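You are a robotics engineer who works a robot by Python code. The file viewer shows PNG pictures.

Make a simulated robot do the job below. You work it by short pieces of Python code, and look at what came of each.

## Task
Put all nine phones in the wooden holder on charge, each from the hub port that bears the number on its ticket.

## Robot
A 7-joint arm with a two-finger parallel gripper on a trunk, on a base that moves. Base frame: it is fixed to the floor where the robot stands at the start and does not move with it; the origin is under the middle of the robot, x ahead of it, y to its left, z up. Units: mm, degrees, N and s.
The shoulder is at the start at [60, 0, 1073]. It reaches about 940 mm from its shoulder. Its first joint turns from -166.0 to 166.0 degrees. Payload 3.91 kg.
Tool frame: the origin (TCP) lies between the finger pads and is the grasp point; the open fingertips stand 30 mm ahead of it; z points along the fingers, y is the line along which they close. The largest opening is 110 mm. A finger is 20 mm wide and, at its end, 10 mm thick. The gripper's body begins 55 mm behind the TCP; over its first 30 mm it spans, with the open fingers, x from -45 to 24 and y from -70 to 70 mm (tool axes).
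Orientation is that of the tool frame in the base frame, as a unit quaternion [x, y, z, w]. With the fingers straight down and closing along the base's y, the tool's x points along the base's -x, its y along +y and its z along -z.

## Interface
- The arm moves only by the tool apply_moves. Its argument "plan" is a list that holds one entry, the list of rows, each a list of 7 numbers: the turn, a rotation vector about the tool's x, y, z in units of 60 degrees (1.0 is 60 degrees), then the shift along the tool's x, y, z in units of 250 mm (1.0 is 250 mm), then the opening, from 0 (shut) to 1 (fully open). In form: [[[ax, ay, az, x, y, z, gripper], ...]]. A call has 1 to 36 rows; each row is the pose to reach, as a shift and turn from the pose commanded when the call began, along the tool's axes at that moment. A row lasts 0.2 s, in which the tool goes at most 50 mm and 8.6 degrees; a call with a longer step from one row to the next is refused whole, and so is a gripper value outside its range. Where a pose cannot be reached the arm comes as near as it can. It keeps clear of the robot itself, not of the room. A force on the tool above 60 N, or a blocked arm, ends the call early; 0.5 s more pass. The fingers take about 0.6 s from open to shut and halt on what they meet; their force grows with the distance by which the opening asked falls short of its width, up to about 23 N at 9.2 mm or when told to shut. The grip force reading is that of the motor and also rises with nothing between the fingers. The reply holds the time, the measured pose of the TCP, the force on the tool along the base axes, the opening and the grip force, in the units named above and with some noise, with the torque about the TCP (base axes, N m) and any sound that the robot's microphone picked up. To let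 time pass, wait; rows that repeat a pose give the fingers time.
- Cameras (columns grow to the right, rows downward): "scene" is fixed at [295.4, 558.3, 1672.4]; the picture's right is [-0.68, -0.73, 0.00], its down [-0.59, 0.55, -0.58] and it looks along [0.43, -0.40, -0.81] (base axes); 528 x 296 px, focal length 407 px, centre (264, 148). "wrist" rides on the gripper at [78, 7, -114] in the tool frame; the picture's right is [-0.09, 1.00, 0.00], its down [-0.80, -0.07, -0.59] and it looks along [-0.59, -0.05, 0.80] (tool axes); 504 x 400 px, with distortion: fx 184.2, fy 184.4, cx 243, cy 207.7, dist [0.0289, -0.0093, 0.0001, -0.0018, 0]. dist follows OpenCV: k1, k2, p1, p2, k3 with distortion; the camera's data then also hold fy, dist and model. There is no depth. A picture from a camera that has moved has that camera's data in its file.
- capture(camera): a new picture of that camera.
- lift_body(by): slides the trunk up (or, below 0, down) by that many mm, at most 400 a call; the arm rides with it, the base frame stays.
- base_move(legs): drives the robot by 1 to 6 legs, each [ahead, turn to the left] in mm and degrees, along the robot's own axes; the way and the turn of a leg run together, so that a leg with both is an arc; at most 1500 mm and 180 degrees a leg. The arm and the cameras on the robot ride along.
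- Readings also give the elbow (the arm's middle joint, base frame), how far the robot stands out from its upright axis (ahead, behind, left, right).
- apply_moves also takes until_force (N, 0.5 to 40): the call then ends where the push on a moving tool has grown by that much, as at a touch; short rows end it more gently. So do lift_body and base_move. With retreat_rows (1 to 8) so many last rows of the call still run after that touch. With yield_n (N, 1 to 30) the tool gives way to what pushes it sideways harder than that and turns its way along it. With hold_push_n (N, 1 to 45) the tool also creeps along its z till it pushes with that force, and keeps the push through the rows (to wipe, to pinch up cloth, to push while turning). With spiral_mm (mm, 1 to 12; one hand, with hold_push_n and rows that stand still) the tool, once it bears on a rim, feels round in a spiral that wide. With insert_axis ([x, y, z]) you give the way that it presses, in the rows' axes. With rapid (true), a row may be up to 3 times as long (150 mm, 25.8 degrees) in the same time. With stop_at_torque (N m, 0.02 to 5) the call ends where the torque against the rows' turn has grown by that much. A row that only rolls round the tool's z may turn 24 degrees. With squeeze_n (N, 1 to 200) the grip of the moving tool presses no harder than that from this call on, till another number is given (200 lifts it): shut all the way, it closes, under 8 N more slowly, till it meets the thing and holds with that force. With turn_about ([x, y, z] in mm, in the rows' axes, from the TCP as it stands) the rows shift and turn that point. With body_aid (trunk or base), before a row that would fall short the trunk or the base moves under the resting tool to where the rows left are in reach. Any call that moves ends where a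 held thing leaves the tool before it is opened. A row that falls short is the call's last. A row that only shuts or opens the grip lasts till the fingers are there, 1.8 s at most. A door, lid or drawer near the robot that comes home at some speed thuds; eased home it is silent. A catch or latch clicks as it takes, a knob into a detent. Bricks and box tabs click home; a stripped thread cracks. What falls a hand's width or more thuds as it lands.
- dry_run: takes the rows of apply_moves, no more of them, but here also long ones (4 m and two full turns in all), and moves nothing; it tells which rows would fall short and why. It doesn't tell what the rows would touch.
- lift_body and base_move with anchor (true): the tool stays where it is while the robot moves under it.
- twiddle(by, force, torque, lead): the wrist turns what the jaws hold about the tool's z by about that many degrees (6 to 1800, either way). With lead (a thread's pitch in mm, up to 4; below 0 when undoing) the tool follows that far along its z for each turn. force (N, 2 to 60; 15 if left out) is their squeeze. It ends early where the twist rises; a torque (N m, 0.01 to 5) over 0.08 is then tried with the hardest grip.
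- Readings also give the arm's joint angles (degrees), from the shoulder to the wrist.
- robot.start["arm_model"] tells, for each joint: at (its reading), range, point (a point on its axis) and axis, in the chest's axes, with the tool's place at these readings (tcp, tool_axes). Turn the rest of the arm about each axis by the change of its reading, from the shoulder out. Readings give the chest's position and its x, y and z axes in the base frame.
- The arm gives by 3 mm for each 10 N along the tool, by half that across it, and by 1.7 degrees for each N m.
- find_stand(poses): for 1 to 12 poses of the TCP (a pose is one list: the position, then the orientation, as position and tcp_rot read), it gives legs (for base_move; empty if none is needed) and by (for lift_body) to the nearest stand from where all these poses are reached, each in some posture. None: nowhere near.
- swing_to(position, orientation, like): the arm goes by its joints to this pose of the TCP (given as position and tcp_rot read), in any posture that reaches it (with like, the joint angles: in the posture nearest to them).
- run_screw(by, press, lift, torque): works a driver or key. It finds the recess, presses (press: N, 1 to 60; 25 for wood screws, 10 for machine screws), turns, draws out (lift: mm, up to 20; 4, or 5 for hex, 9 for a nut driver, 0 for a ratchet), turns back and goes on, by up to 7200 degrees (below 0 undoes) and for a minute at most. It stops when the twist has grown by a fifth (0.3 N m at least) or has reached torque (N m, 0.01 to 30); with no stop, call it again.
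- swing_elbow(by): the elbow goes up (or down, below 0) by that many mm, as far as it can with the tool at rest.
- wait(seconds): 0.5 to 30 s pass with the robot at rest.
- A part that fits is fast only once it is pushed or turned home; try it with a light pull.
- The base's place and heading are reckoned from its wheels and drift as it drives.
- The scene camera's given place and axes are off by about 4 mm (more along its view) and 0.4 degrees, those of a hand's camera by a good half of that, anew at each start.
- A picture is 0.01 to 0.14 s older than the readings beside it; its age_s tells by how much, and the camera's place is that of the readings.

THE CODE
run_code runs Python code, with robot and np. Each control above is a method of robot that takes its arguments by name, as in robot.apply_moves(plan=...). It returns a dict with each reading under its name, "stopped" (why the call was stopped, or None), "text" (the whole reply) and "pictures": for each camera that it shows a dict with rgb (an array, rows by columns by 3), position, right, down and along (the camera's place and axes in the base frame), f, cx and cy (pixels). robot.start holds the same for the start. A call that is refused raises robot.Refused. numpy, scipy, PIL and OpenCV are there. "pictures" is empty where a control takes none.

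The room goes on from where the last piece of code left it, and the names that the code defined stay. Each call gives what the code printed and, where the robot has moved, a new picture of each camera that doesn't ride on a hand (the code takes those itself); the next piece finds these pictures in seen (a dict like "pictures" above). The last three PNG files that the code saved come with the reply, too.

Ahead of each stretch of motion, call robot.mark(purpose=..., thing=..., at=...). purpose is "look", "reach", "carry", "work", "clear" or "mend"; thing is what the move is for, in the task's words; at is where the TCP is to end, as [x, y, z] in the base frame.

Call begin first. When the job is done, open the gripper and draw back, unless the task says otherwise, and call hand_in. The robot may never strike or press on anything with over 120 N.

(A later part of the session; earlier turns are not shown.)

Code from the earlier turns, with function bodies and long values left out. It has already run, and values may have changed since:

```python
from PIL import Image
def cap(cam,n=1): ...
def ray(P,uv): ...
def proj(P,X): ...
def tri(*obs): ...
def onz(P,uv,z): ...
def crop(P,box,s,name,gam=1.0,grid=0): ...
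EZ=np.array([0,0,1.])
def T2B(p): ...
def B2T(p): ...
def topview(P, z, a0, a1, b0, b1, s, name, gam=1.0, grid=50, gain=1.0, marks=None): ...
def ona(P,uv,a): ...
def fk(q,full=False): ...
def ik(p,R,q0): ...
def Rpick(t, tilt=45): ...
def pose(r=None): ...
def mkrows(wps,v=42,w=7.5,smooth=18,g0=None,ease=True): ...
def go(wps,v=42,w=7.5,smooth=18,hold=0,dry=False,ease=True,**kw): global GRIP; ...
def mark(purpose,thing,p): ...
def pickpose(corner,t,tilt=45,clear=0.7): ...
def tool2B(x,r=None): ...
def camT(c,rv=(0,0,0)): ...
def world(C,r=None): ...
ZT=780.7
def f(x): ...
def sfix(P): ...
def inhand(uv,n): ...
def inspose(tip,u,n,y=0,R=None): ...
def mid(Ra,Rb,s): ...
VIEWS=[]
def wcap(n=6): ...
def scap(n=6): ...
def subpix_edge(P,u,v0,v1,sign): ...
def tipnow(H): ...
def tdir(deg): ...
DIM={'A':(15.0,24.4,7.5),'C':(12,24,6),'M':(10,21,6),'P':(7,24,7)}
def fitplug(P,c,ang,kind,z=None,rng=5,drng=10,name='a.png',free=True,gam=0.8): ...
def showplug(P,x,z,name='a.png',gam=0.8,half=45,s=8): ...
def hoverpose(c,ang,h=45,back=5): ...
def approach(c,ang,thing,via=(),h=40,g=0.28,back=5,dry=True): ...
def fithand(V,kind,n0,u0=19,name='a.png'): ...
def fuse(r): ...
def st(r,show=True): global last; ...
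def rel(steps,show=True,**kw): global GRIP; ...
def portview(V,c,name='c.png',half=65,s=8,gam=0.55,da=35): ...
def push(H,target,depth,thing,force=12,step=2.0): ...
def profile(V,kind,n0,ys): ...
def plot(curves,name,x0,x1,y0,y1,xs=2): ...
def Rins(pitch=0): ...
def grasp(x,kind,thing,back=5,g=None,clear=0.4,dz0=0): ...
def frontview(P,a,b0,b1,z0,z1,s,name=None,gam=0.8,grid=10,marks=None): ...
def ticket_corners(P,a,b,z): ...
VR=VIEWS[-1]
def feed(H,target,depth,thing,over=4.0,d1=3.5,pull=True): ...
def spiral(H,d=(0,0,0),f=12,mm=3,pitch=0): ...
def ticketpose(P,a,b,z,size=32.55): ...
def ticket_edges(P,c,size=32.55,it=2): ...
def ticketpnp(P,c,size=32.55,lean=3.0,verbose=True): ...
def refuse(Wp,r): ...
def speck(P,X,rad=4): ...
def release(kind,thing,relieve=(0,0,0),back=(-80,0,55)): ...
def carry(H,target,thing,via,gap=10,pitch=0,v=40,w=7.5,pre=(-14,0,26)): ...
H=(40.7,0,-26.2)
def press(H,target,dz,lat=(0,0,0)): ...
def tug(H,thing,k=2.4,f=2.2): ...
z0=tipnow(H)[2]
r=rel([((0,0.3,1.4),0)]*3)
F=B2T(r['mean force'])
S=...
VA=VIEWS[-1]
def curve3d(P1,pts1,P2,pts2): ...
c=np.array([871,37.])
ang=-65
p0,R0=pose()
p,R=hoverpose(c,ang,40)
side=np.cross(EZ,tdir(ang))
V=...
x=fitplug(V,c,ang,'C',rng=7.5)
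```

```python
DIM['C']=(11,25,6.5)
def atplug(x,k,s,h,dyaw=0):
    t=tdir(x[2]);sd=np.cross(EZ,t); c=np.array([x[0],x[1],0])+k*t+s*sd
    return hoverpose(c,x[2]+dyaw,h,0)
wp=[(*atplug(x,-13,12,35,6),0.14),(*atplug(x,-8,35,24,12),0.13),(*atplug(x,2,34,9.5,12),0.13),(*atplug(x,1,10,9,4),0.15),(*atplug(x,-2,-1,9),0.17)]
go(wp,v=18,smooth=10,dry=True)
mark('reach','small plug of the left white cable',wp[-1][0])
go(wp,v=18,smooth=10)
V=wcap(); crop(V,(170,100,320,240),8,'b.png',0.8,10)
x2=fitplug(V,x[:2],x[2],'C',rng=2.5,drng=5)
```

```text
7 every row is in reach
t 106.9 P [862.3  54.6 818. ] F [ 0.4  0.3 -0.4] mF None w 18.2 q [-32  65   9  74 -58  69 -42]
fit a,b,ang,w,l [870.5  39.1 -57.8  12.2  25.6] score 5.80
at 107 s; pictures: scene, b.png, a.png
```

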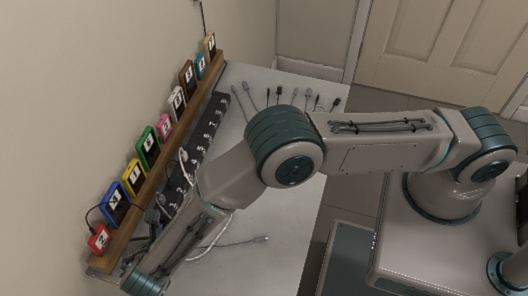

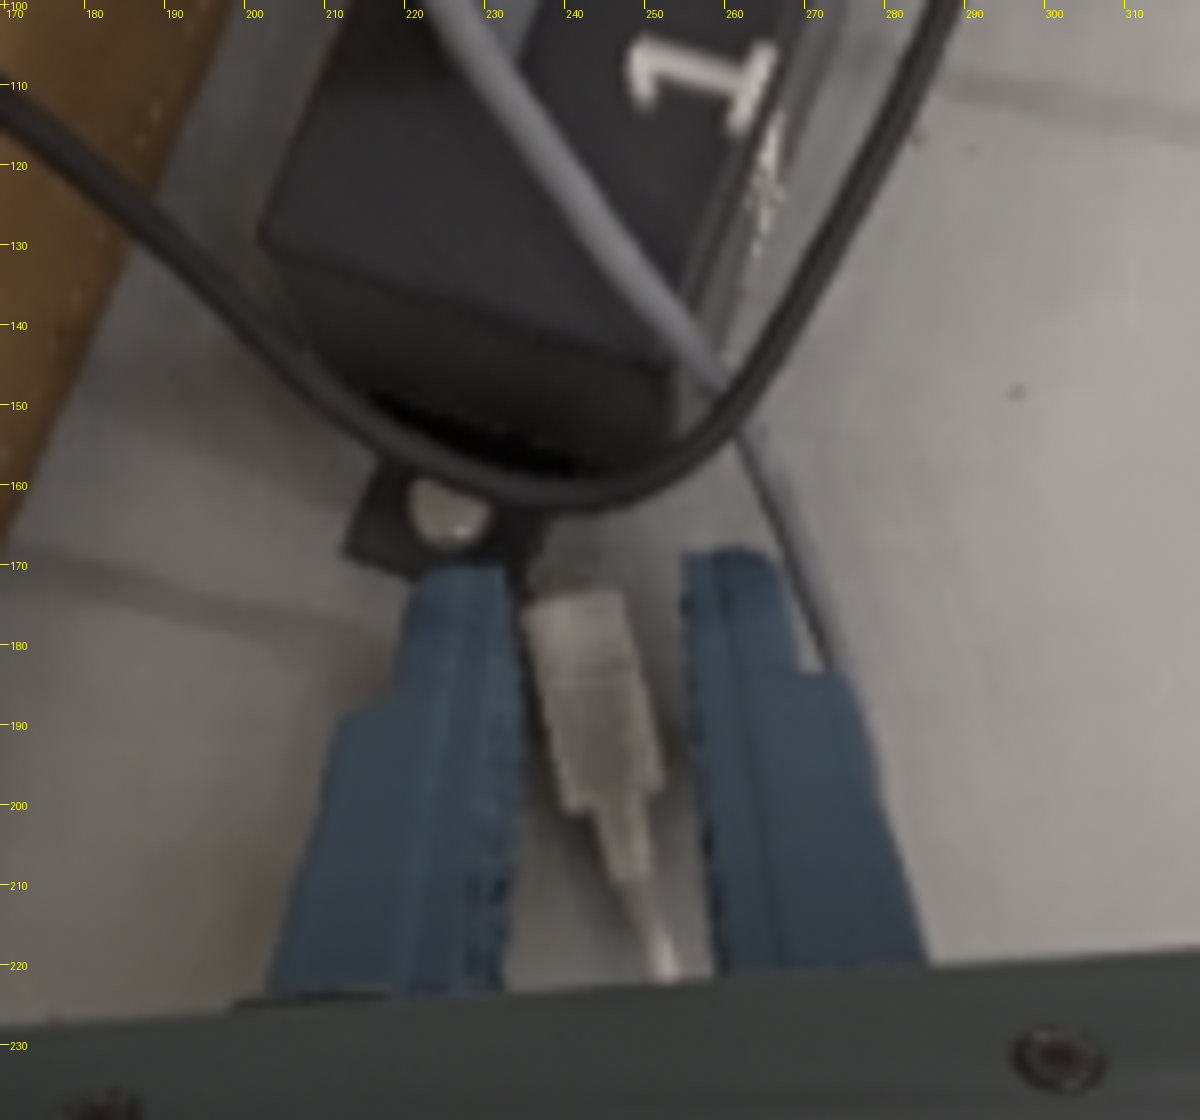

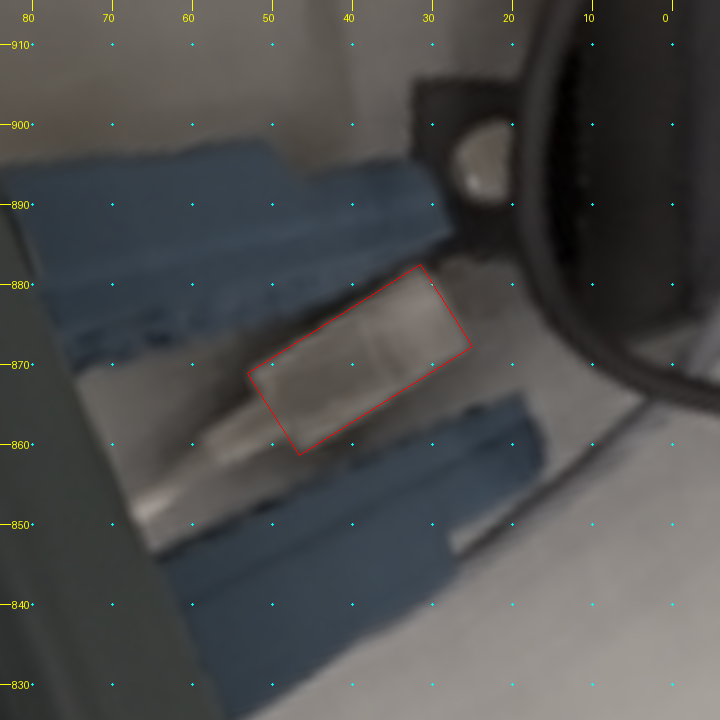

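```python
DIM['C']=(12,25,6.5)
def grasp(x,kind,thing,back=5,g=None,clear=0.3,dz0=0):
    w,l,h=DIM[kind]; g=(w+11)/110 if g is None else g
    p,R=hoverpose(x[:2],x[2],dz0,back); mark('reach',thing,p)
    go([(p+[0,0,16],R,g),(p+[0,0,5],R,g)] if pose()[0][2]-p[2]>20 else [(p+[0,0,5],R,g)],v=22,smooth=8)
    d=p+[0,0,clear-0.5]-pose()[0]; g2=max(g-5/110,(w+4)/110)
    r=rel([(d*[.9,.9,.7],g2),(d,g2),(d,g2)])
    fz=r['contact_force'][2]; dz=pose()[0][2]-p[2]
    up=fz/5+0.2 if fz>1.5 else (0.6*(clear-dz) if dz>clear+0.7 else 0)
    print('height over contact %.1f, fz %.1f, up %.1f'%(dz,fz,up))
    rel([((0,0,up),g2),((0,0,up),0),((0,0,up),0)] if abs(up)>0 else [((0,0,0),0)]*2)
    return wcap()
V=grasp(x2,'C','small plug of the left white cable',back=4.3,g=0.18)
n0=ZT+3.25-pose()[0][2]; print('n',n0); fithand(V,'C',n0)
VC1=V
plot([(nm,*profile(Q,'C',-25,[-4.5,-4,-3.5,3.5,4,4.5])) for nm,Q in [('white',V)]]+[('mid',*profile(V,'C',-25,[-1,0,1]))],'b.png',-4,46,0,200)
```

```text
t 107.9 P [860.3  54.9 815. ] F [ 0.8 -0.6  0.2] mF None w 20.1 q [-32  63   9  80 -63  63 -43]
t 108.6 P [861.4  54.2 809.1] F [-0.2 -0.2  0.2] mF None w 15.8 q [-32  63   8  80 -63  62 -42]
height over contact 0.1, fz 0.2, up 0.0
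t 109.4 P [861.2  54.7 808.6] F [ 0.6 -0.6  0.7] mF [0.3 0.4 0.4] w 10.9 q [-32  64   8  80 -63  62 -42]
n -24.683064257755973
at 109 s; pictures: scene, a.png, b.png
```

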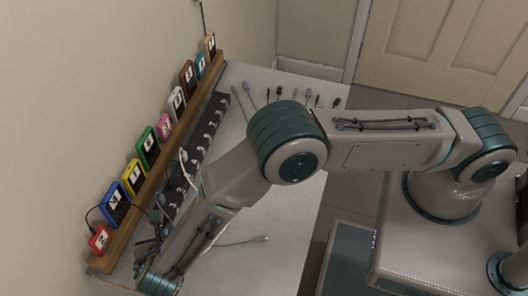

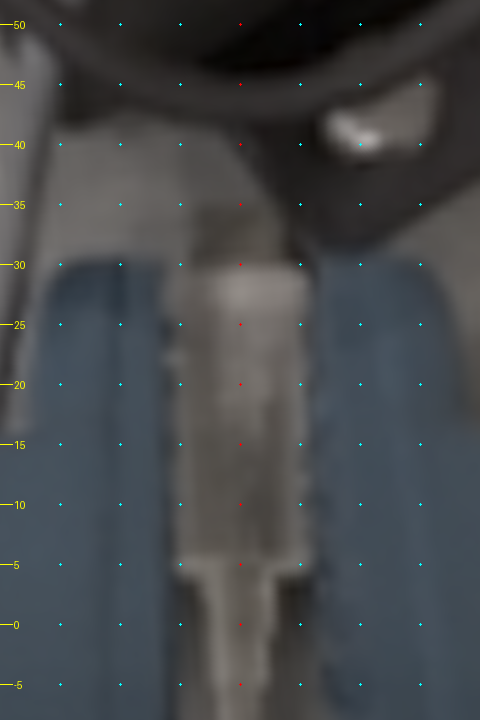

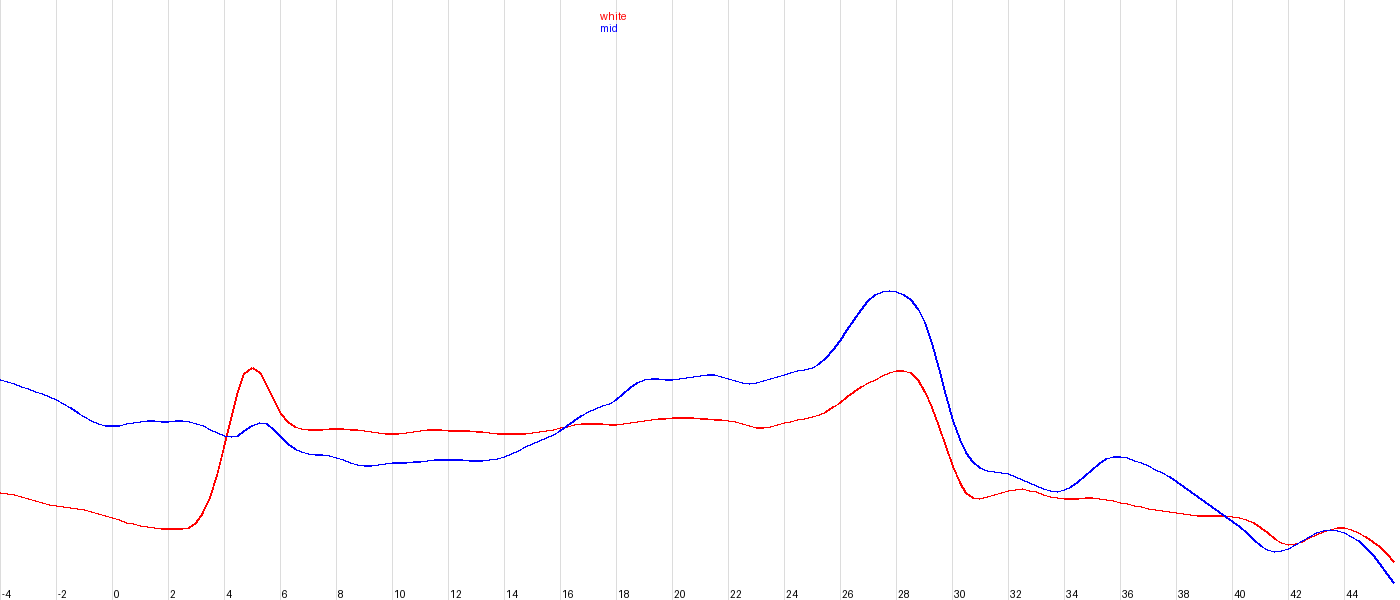

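```python
xb=ticketpnp(VR,[966,42,906]); ticketpnp(VR,[966,-35,887]); 
for z in (925,926.5,928): print(B2T(onz(VR,(160.5,142.8),z)))
for z in (906.5,908): print('yellow',B2T(onz(VR,(85.5,130.8),z)))
H=(35.6,0,-24.9)
p0,R0=pose(); t=tdir(x2[2])
V=carry(H,[970,42,927],'small white plug to the blue phone, ticket 4',[(p0-t*30+[0,0,45],0.02),(p0-t*45+[-10,0,120],0.3),((860,60,995),0.8)],gap=30,pre=(-14,0,8))
crop(V,(0,0,504,260),3,'a.png',0.8,20)
crop(V,(190,90,300,210),10,'b.png',0.8,5)
S=scap(); crop(S,(40,100,340,296),5,'c.png',0.9,20)
```

```text
ticket [969.3  41.6 904.4  -0.6  -0.1  -0.3] n 72 rms 0.07
ticket [970.  -38.5 883.8  -0.2   0.5  -0.4] n 76 rms 0.08
[983.4  37.7 925. ]
[980.8  39.1 926.5]
[978.2  40.4 928. ]
yellow [979.5 -40.6 906.5]
yellow [977.3 -38.5 908. ]
22 every row is in reach
t 114.3 P [944.7  42.3 992.6] F [-0.1 -1.4  0.2] mF None w 10.9 q [-40  39 -22  96 -47   8  72]
tip [969.7  42.3 957. ]
at 114 s; pictures: scene, a.png, b.png, c.png
```

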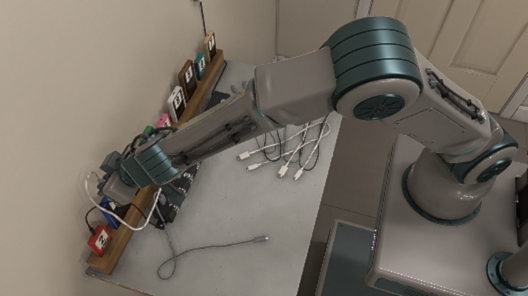

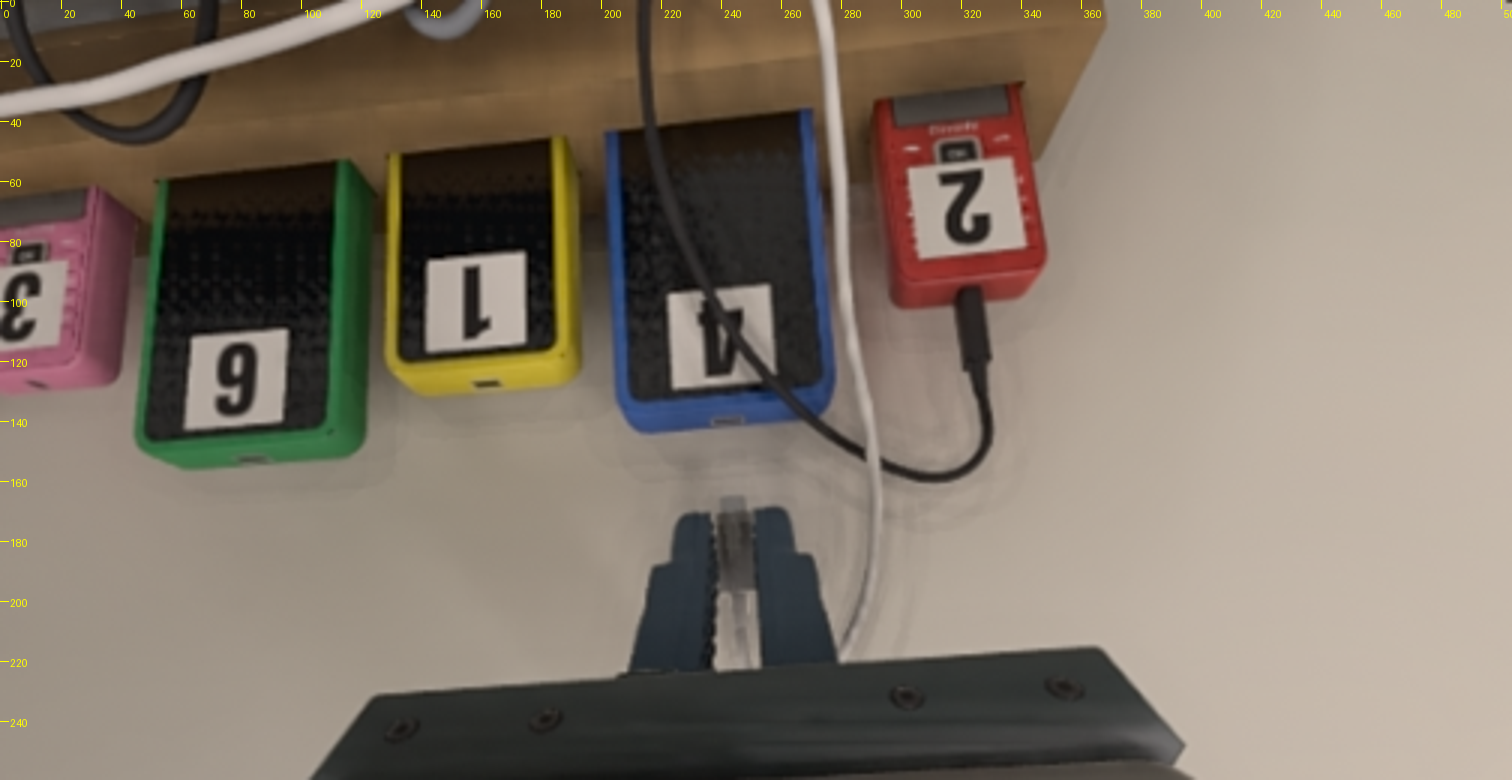

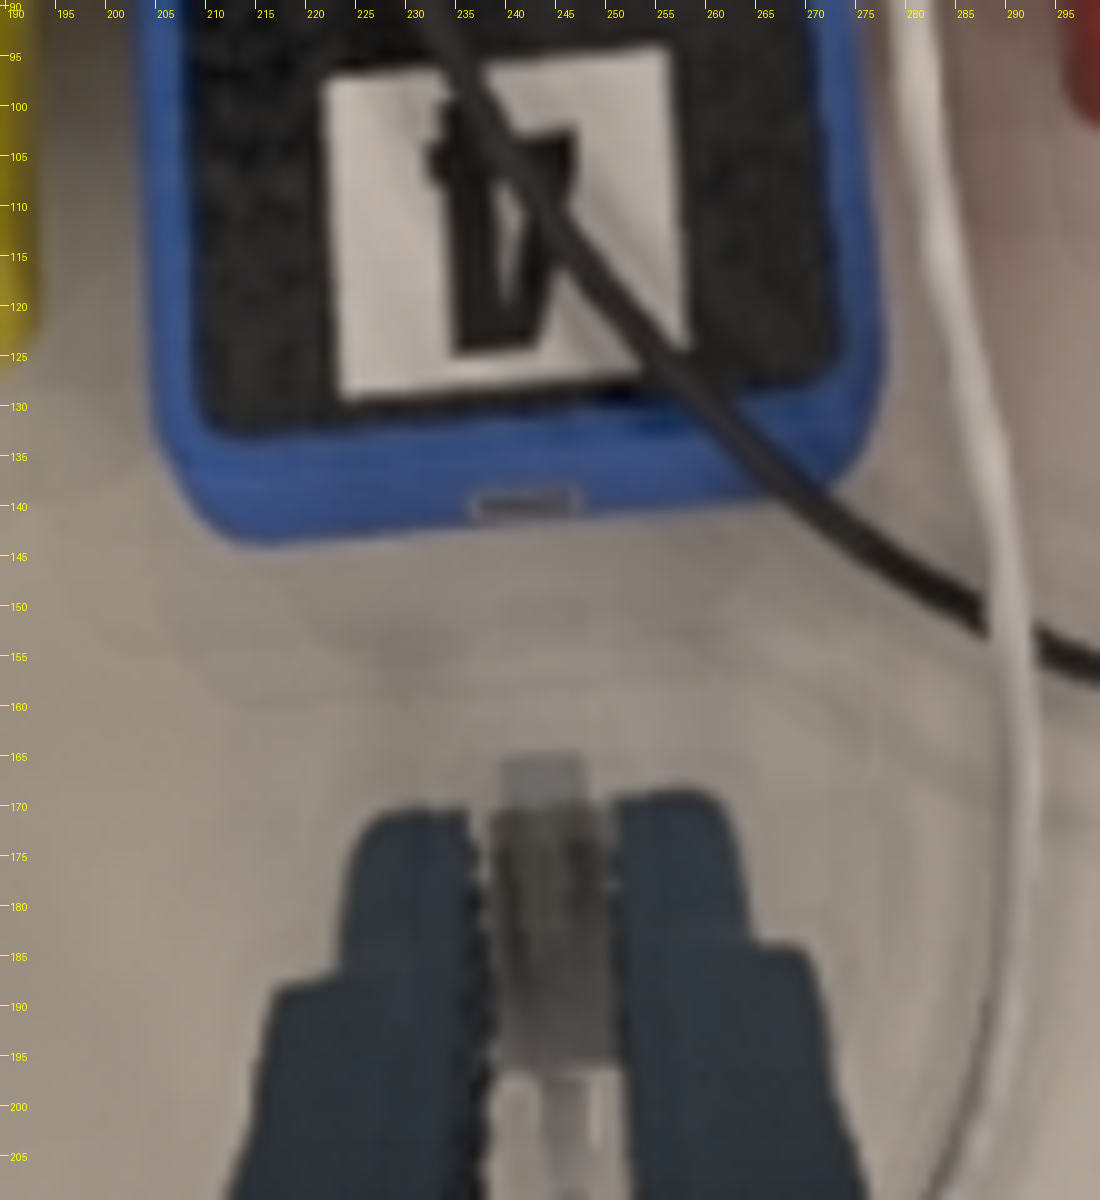

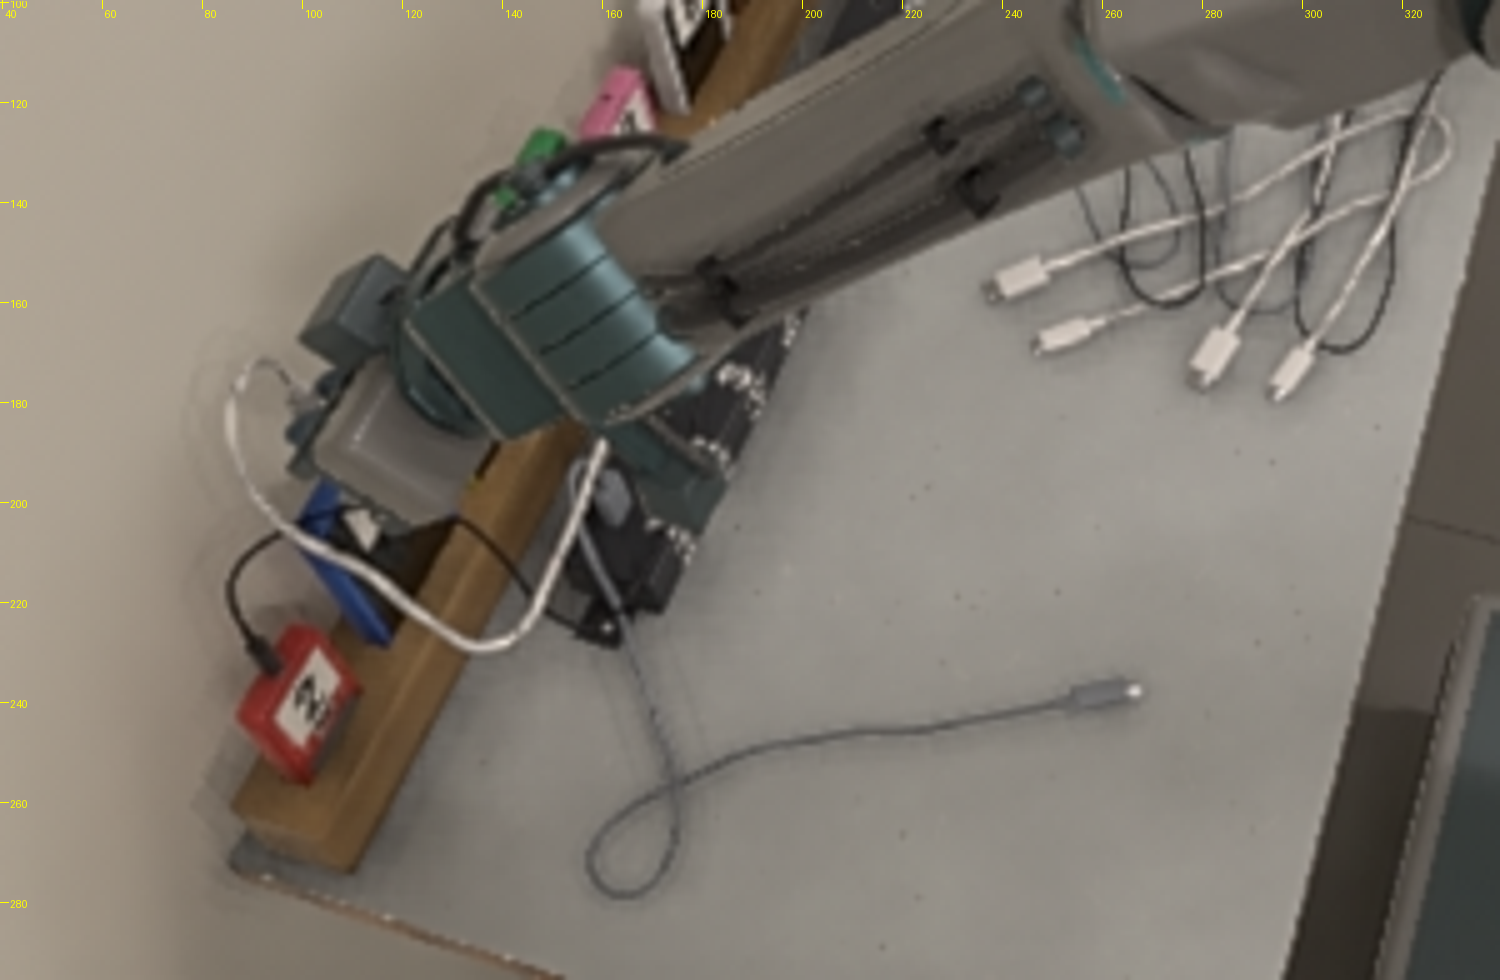

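```python
VBl=V
for k,a,b in [('blue',(160.6,142.8),(241.8,139.8)),('yellow',(85.5,130.8),(162,127.5)),('green',(11,156),(84.5,152.8))]:
    X,e=tri((VR,a),(V,b));print(k,B2T(X),e)
for c in ([968,42,905],[968,-37,885],[968,-116,905],[968,121.3,871]): ticketpnp(V,c,lean=0.5)
I=Image.new('RGB',(1440,900))
I.paste(portview(V,[979,41,926.8],None,half=40,s=9,gam=0.8,da=20),(0,0))
I.paste(portview(V,[978,-38,907.5],None,half=40,s=9,gam=0.8,da=20),(720,0))
I.paste(portview(V,[979,-117,926.8],None,half=40,s=9,gam=0.8,da=20),(0,400))
I.paste(frontview(VIEWS[1],968.5,-390,-230,880,940,4.4,grid=5),(720,400))
I.save('a.png')
I=Image.new('RGB',(960,720))
for i,Q in enumerate([VC1,V]): I.paste(fithand(Q,'C',-24.9,name=None),(480*i,0))
I.save('c.png')
plot([(nm,*profile(Q,'C',-25,[-4.5,-4,-3.5,3.5,4,4.5])) for nm,Q in [('table',VC1),('hover',V)]]+[('mid',*profile(V,'C',-25,[-1,0,1]))],'b.png',-4,46,0,200)
```

```text
blue [975.4  42.  929.3] [array([-0. , -0.3]), array([0. , 0.3])]
yellow [975.5 -36.7 909.2] [array([-0. , -0.1]), array([0. , 0.1])]
green [ 974.6 -114.1  930. ] [array([-0. , -0.1]), array([0. , 0.1])]
ticket [968.6  42.1 904.5   0.1  -0.2  -0.4] n 71 rms 0.06
ticket [966.8 -36.  886.1   0.5  -0.4   0.4] n 76 rms 0.06
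ticket [ 967.9 -115.4  905.2    0.3   -0.2    0.3] n 76 rms 0.11
ticket [966.9 120.9 870.5  -0.1  -1.5  -0. ] n 76 rms 0.08
at 114 s; pictures: a.png, c.png, b.png
```

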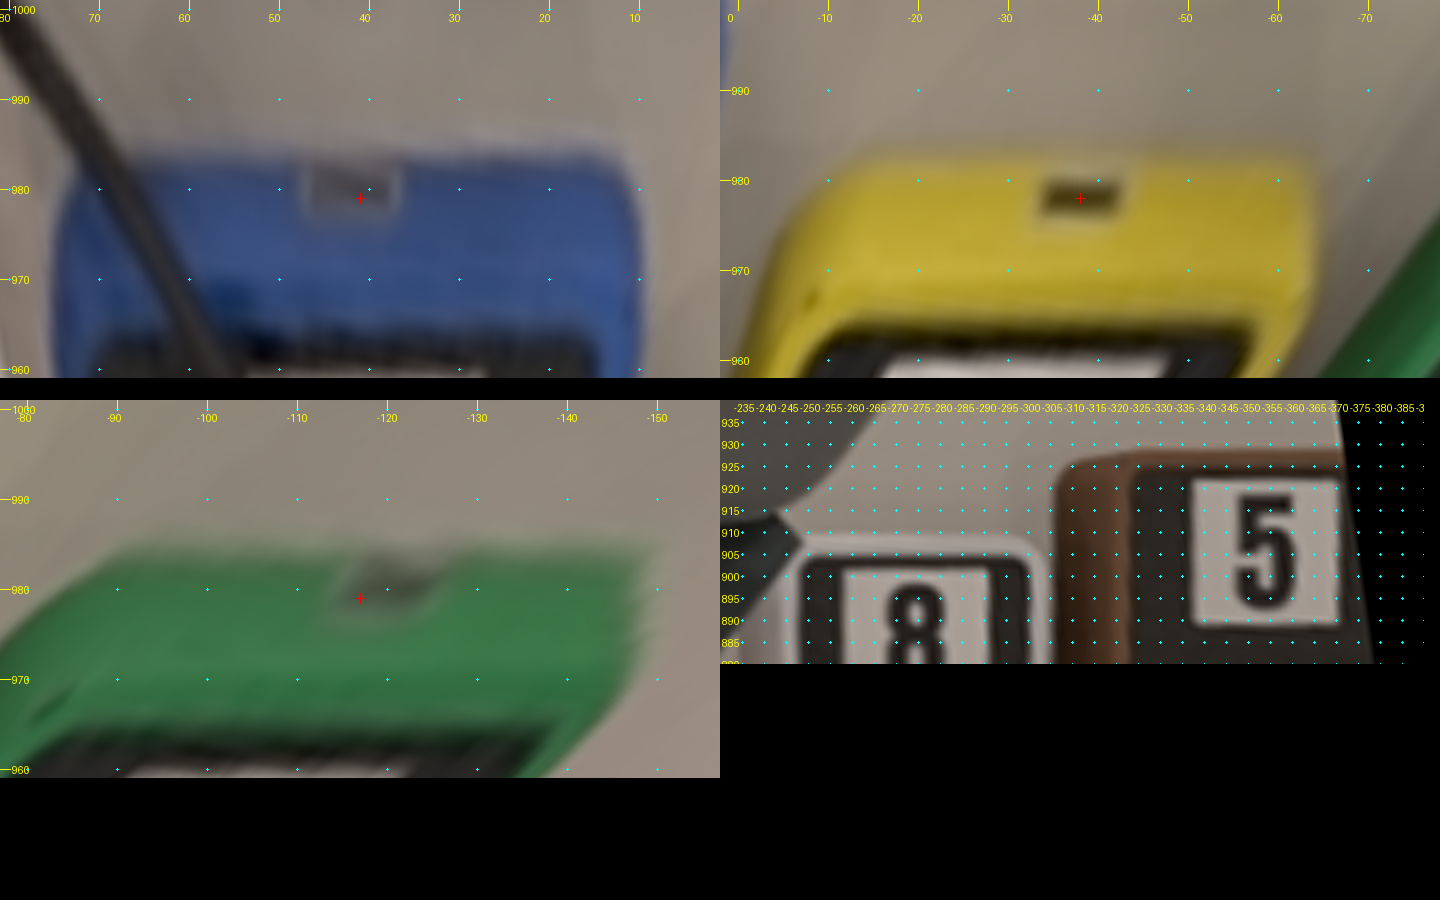

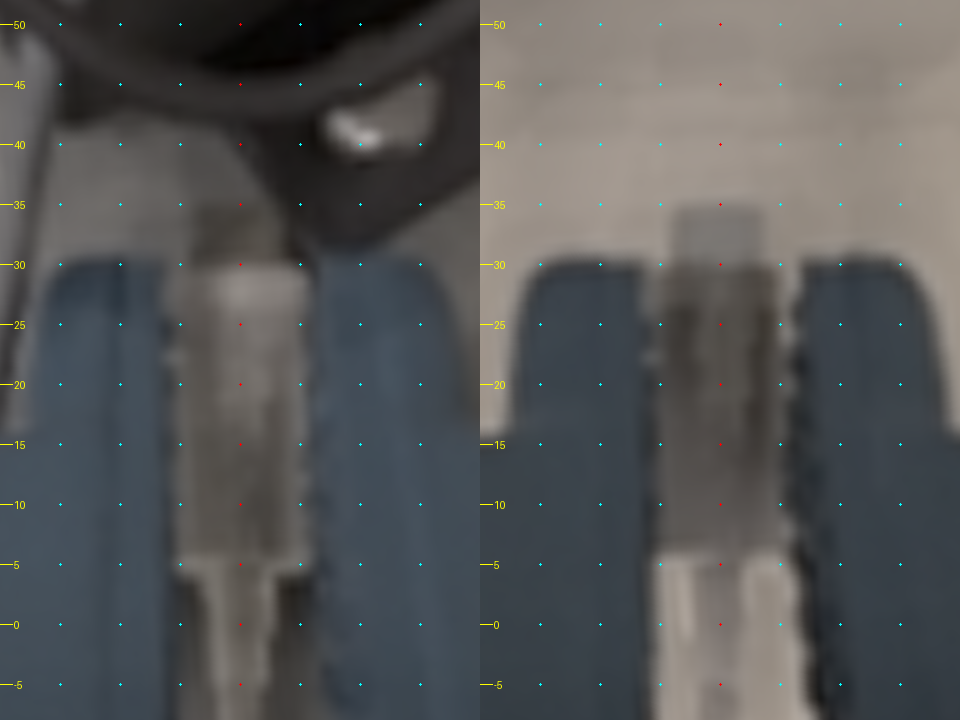

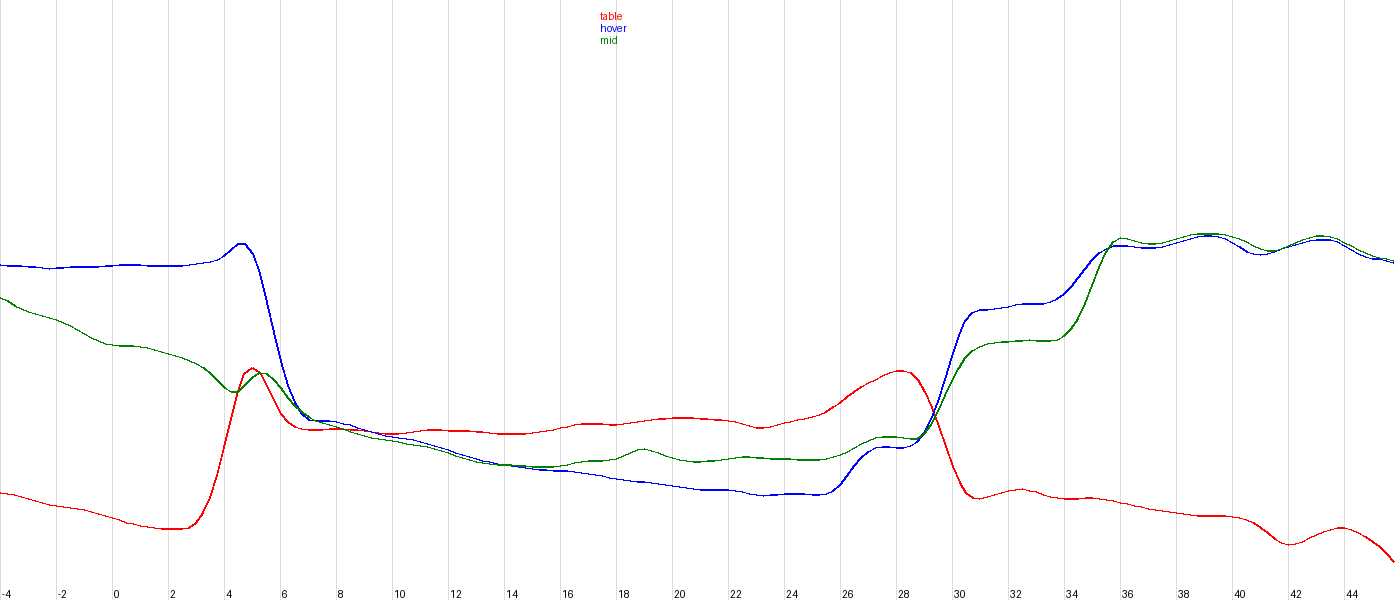

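```python
H=(35.6,0.3,-25.1)
p,R=inspose([971.3,42,935.5],H[0],H[2],H[1],R=Rins(1.5))
mark('carry','small white plug to the blue phone, ticket 4',p)
go([(p,R,0)],v=20)
V=wcap(10); crop(V,(205,135,285,205),12,'a.png',0.8,5); print(tipnow(H))
portview(V,[971.3,42,930.3],'b.png',half=30,s=14,gam=0.8,da=15); ticketpnp(V,[968,42,905],lean=0.5)
```

```text
t 115.1 P [946.2  40.3 973.2] F [ 0.5  0.1 -1.1] mF None w 10.9 q [-38  41 -19  95 -46   8  71]
[970.4  40.6 936.9]
ticket [968.8  41.8 905.   -0.4  -0.1  -0.7] n 72 rms 0.08
at 115 s; pictures: scene, a.png, b.png
```

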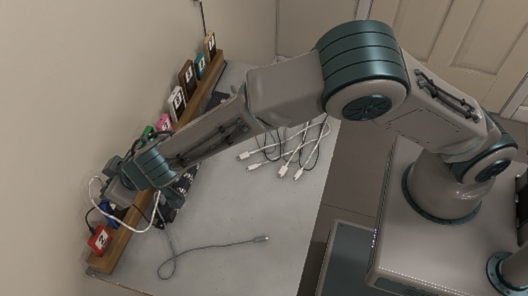

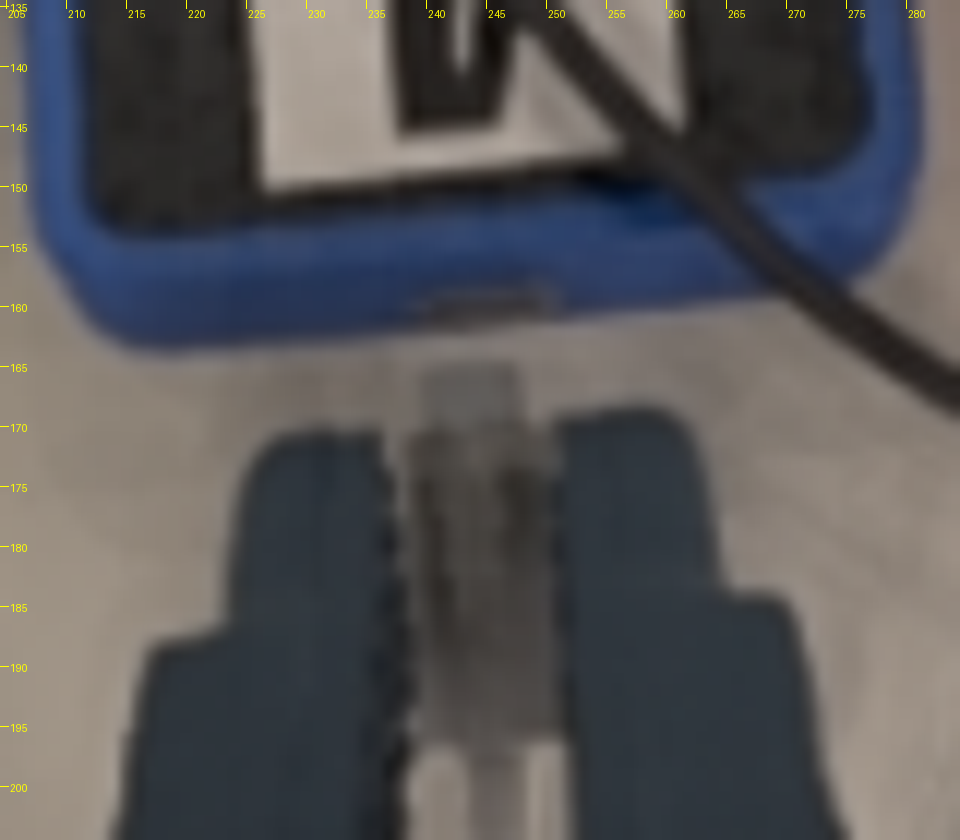

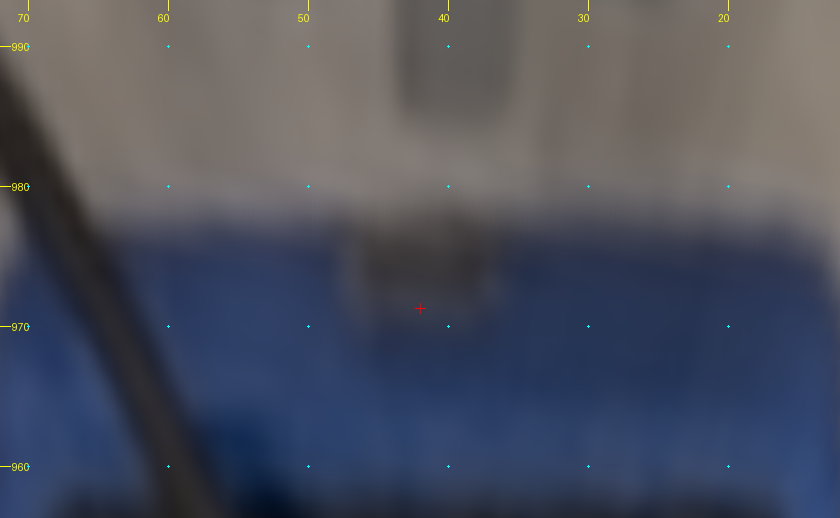

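```python
def start(H,target,thing,d1=3.0,depth=6):
    target=np.array(target,float); tip=tipnow(H); d=target-tip; gap=-d[2]; d[2]=0
    mark('work',thing,pose()[0]+d-[0,0,gap+depth])
    n=max(2,int(np.ceil((gap+d1)/3.0))); zs=np.linspace(0,gap+d1,n+1)[1:]
    r=rel([(d+[0,0,-z],0) for z in zs]+[(d+[0,0,-zs[-1]],0)]*2)
    t=tipnow(H); dep=target[2]-t[2]; print('start: tip',t,'depth %.1f'%dep); return dep
start(H,[971.7,41.7,930.3],'small white plug into the blue phone')
V=wcap(10); crop(V,(222,148,266,182),22,'a.png',0.7,2);ticketpnp(V,[968,42,905],lean=0.5)
```

```text
t 116.3 P [947.   41.9 966. ] F [0.2 0.1 3.2] mF [-0.1 -0.2  3.7] w 10.9 q [-40  42 -21  95 -46   7  72]
start: tip [971.3  42.2 929.8] depth 0.5
ticket [968.9  42.  904.6  -0.4  -0.1  -0.5] n 72 rms 0.09
at 116 s; pictures: scene, a.png
```

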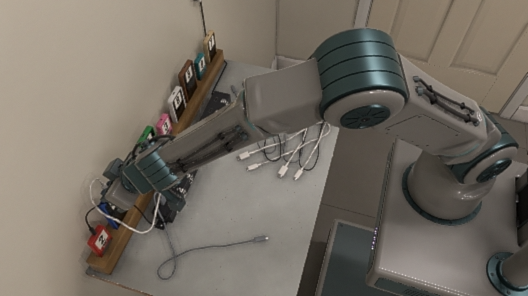

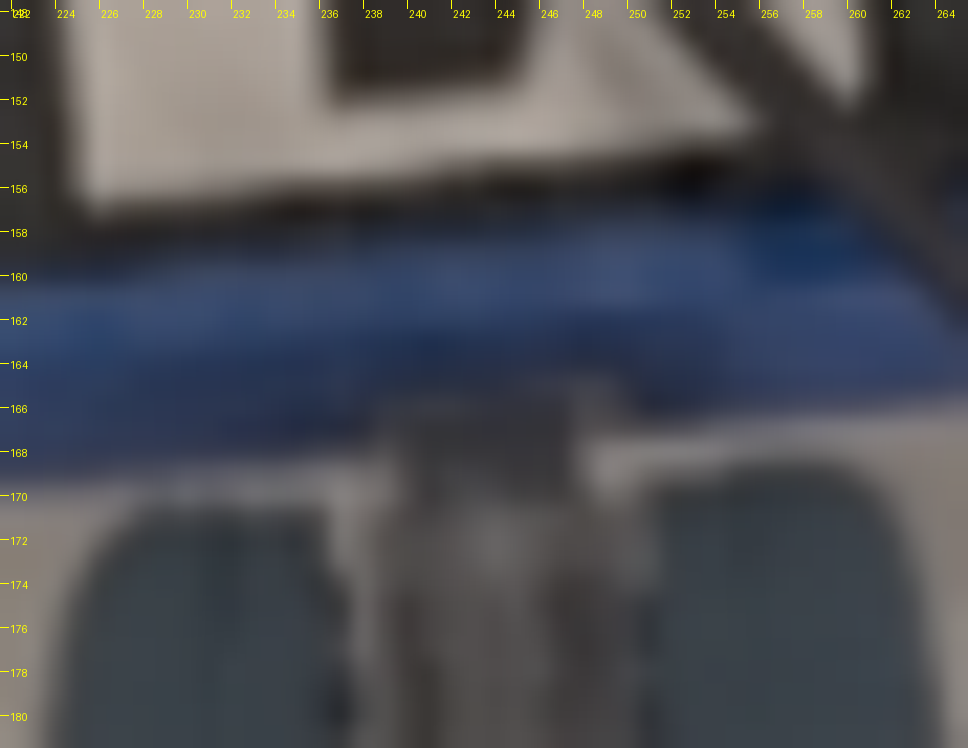

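```python
press(H,[971.7,41.7,930.3],8.0)
V=wcap(10); crop(V,(205,135,285,205),12,'a.png',0.8,5);ticketpnp(V,[968,42,905],lean=0.5)
```

```text
t 117.6 P [947.   41.6 960.3] F [ 0.1 -0.2  9.9] mF [-0.8 -0.3 10.7] w 10.9 q [-41  43 -24  96 -46   5  74]
    ['heard: snap']
pressed: tip [971.6  42.1 924.3] depth 6.0
ticket [969.   41.8 904.6  -0.4   0.1  -0.6] n 72 rms 0.07
at 118 s; pictures: scene, a.png
```

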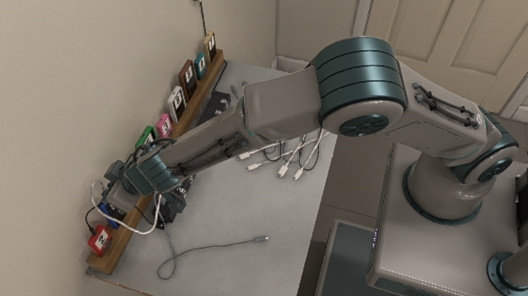

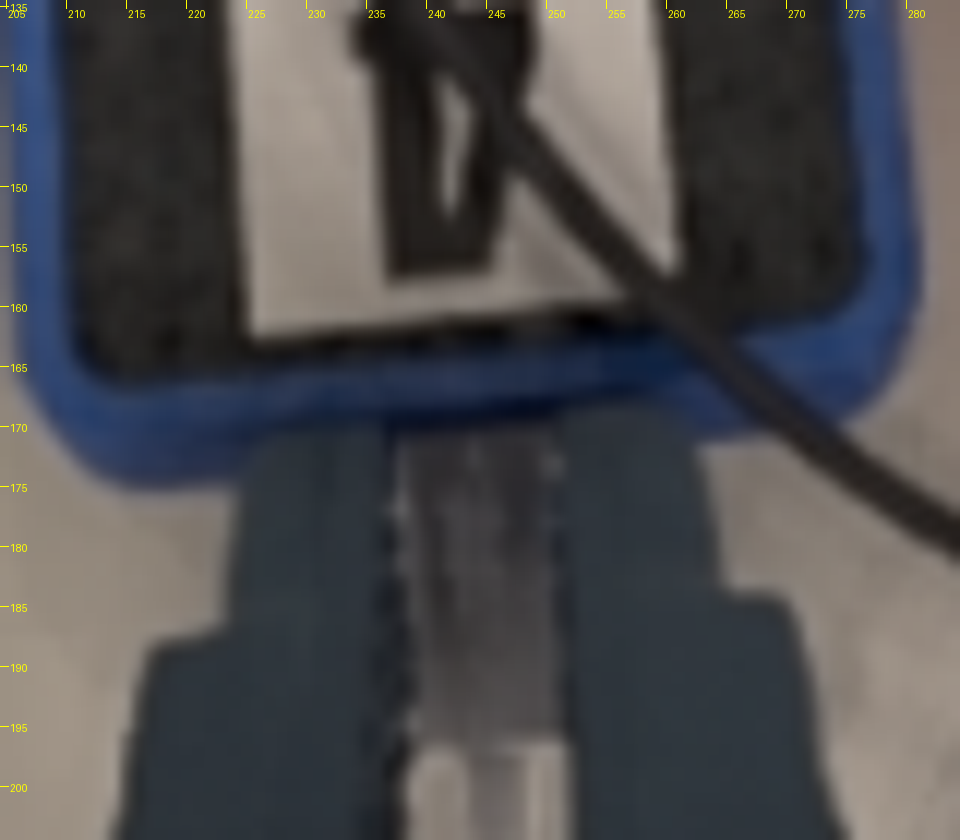

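```python
F=tug(H,'the small plug in the blue phone',k=1.9,f=2.0)
V=wcap(10); ticketpnp(V,[968,42,905],lean=0.5); crop(V,(205,135,285,205),8,'a.png',0.8,5)
```

```text
t 118.5 P [948.5  41.1 961. ] F [ 0.1 -1.1 -1.5] mF [-0.2 -0.2 -1. ] w 10.9 q [-39  43 -21  95 -46   7  72]
pull: rose 0.4
ticket [970.   41.1 905.   -0.2   0.2  -0.4] n 72 rms 0.08
at 119 s; pictures: scene, a.png
```

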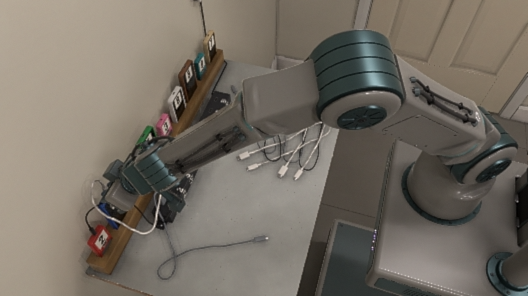

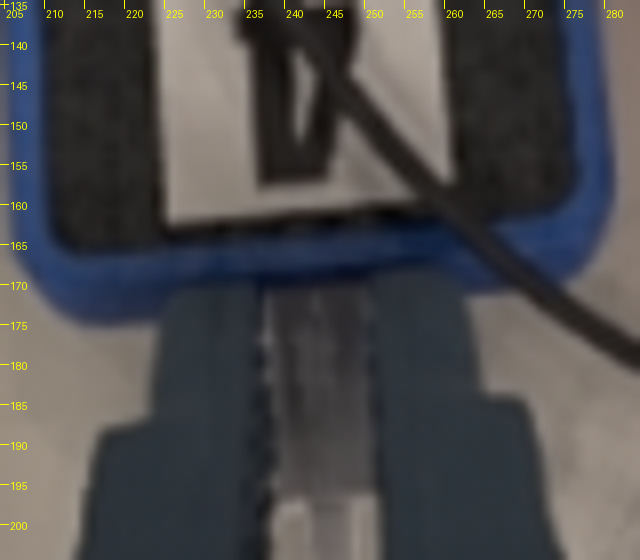

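```python
x=fitplug(S,(661,-14),-153,'M',rng=5,name='b.png')
wp=release('C','white cable in the blue phone',(-0.5,0.3,-0.5),(-100,-10,50))
V=approach(x[:2]+[-3,4],x[2],'small plug of the left grey cable',via=wp,g=0.22,back=5)
x=fitplug(V,x[:2]+[-3,4],x[2],'M')
S=scap(); crop(S,(40,100,340,296),5,'c.png',0.9,20)
```

```text
fit a,b,ang,w,l [ 660.2  -17.6 -152.1   10.3   22.5] score 2.58
17 every row is in reach
t 123.3 P [674.9  -6.3 847.5] F [ 0.4 -0.2  0.2] mF None w 25.1 q [-14  56  19  93 -14  79  11]
fit a,b,ang,w,l [ 650.4   -8.9 -145.8    9.4   21.1] score 3.33
at 123 s; pictures: scene, b.png, a.png, c.png
```

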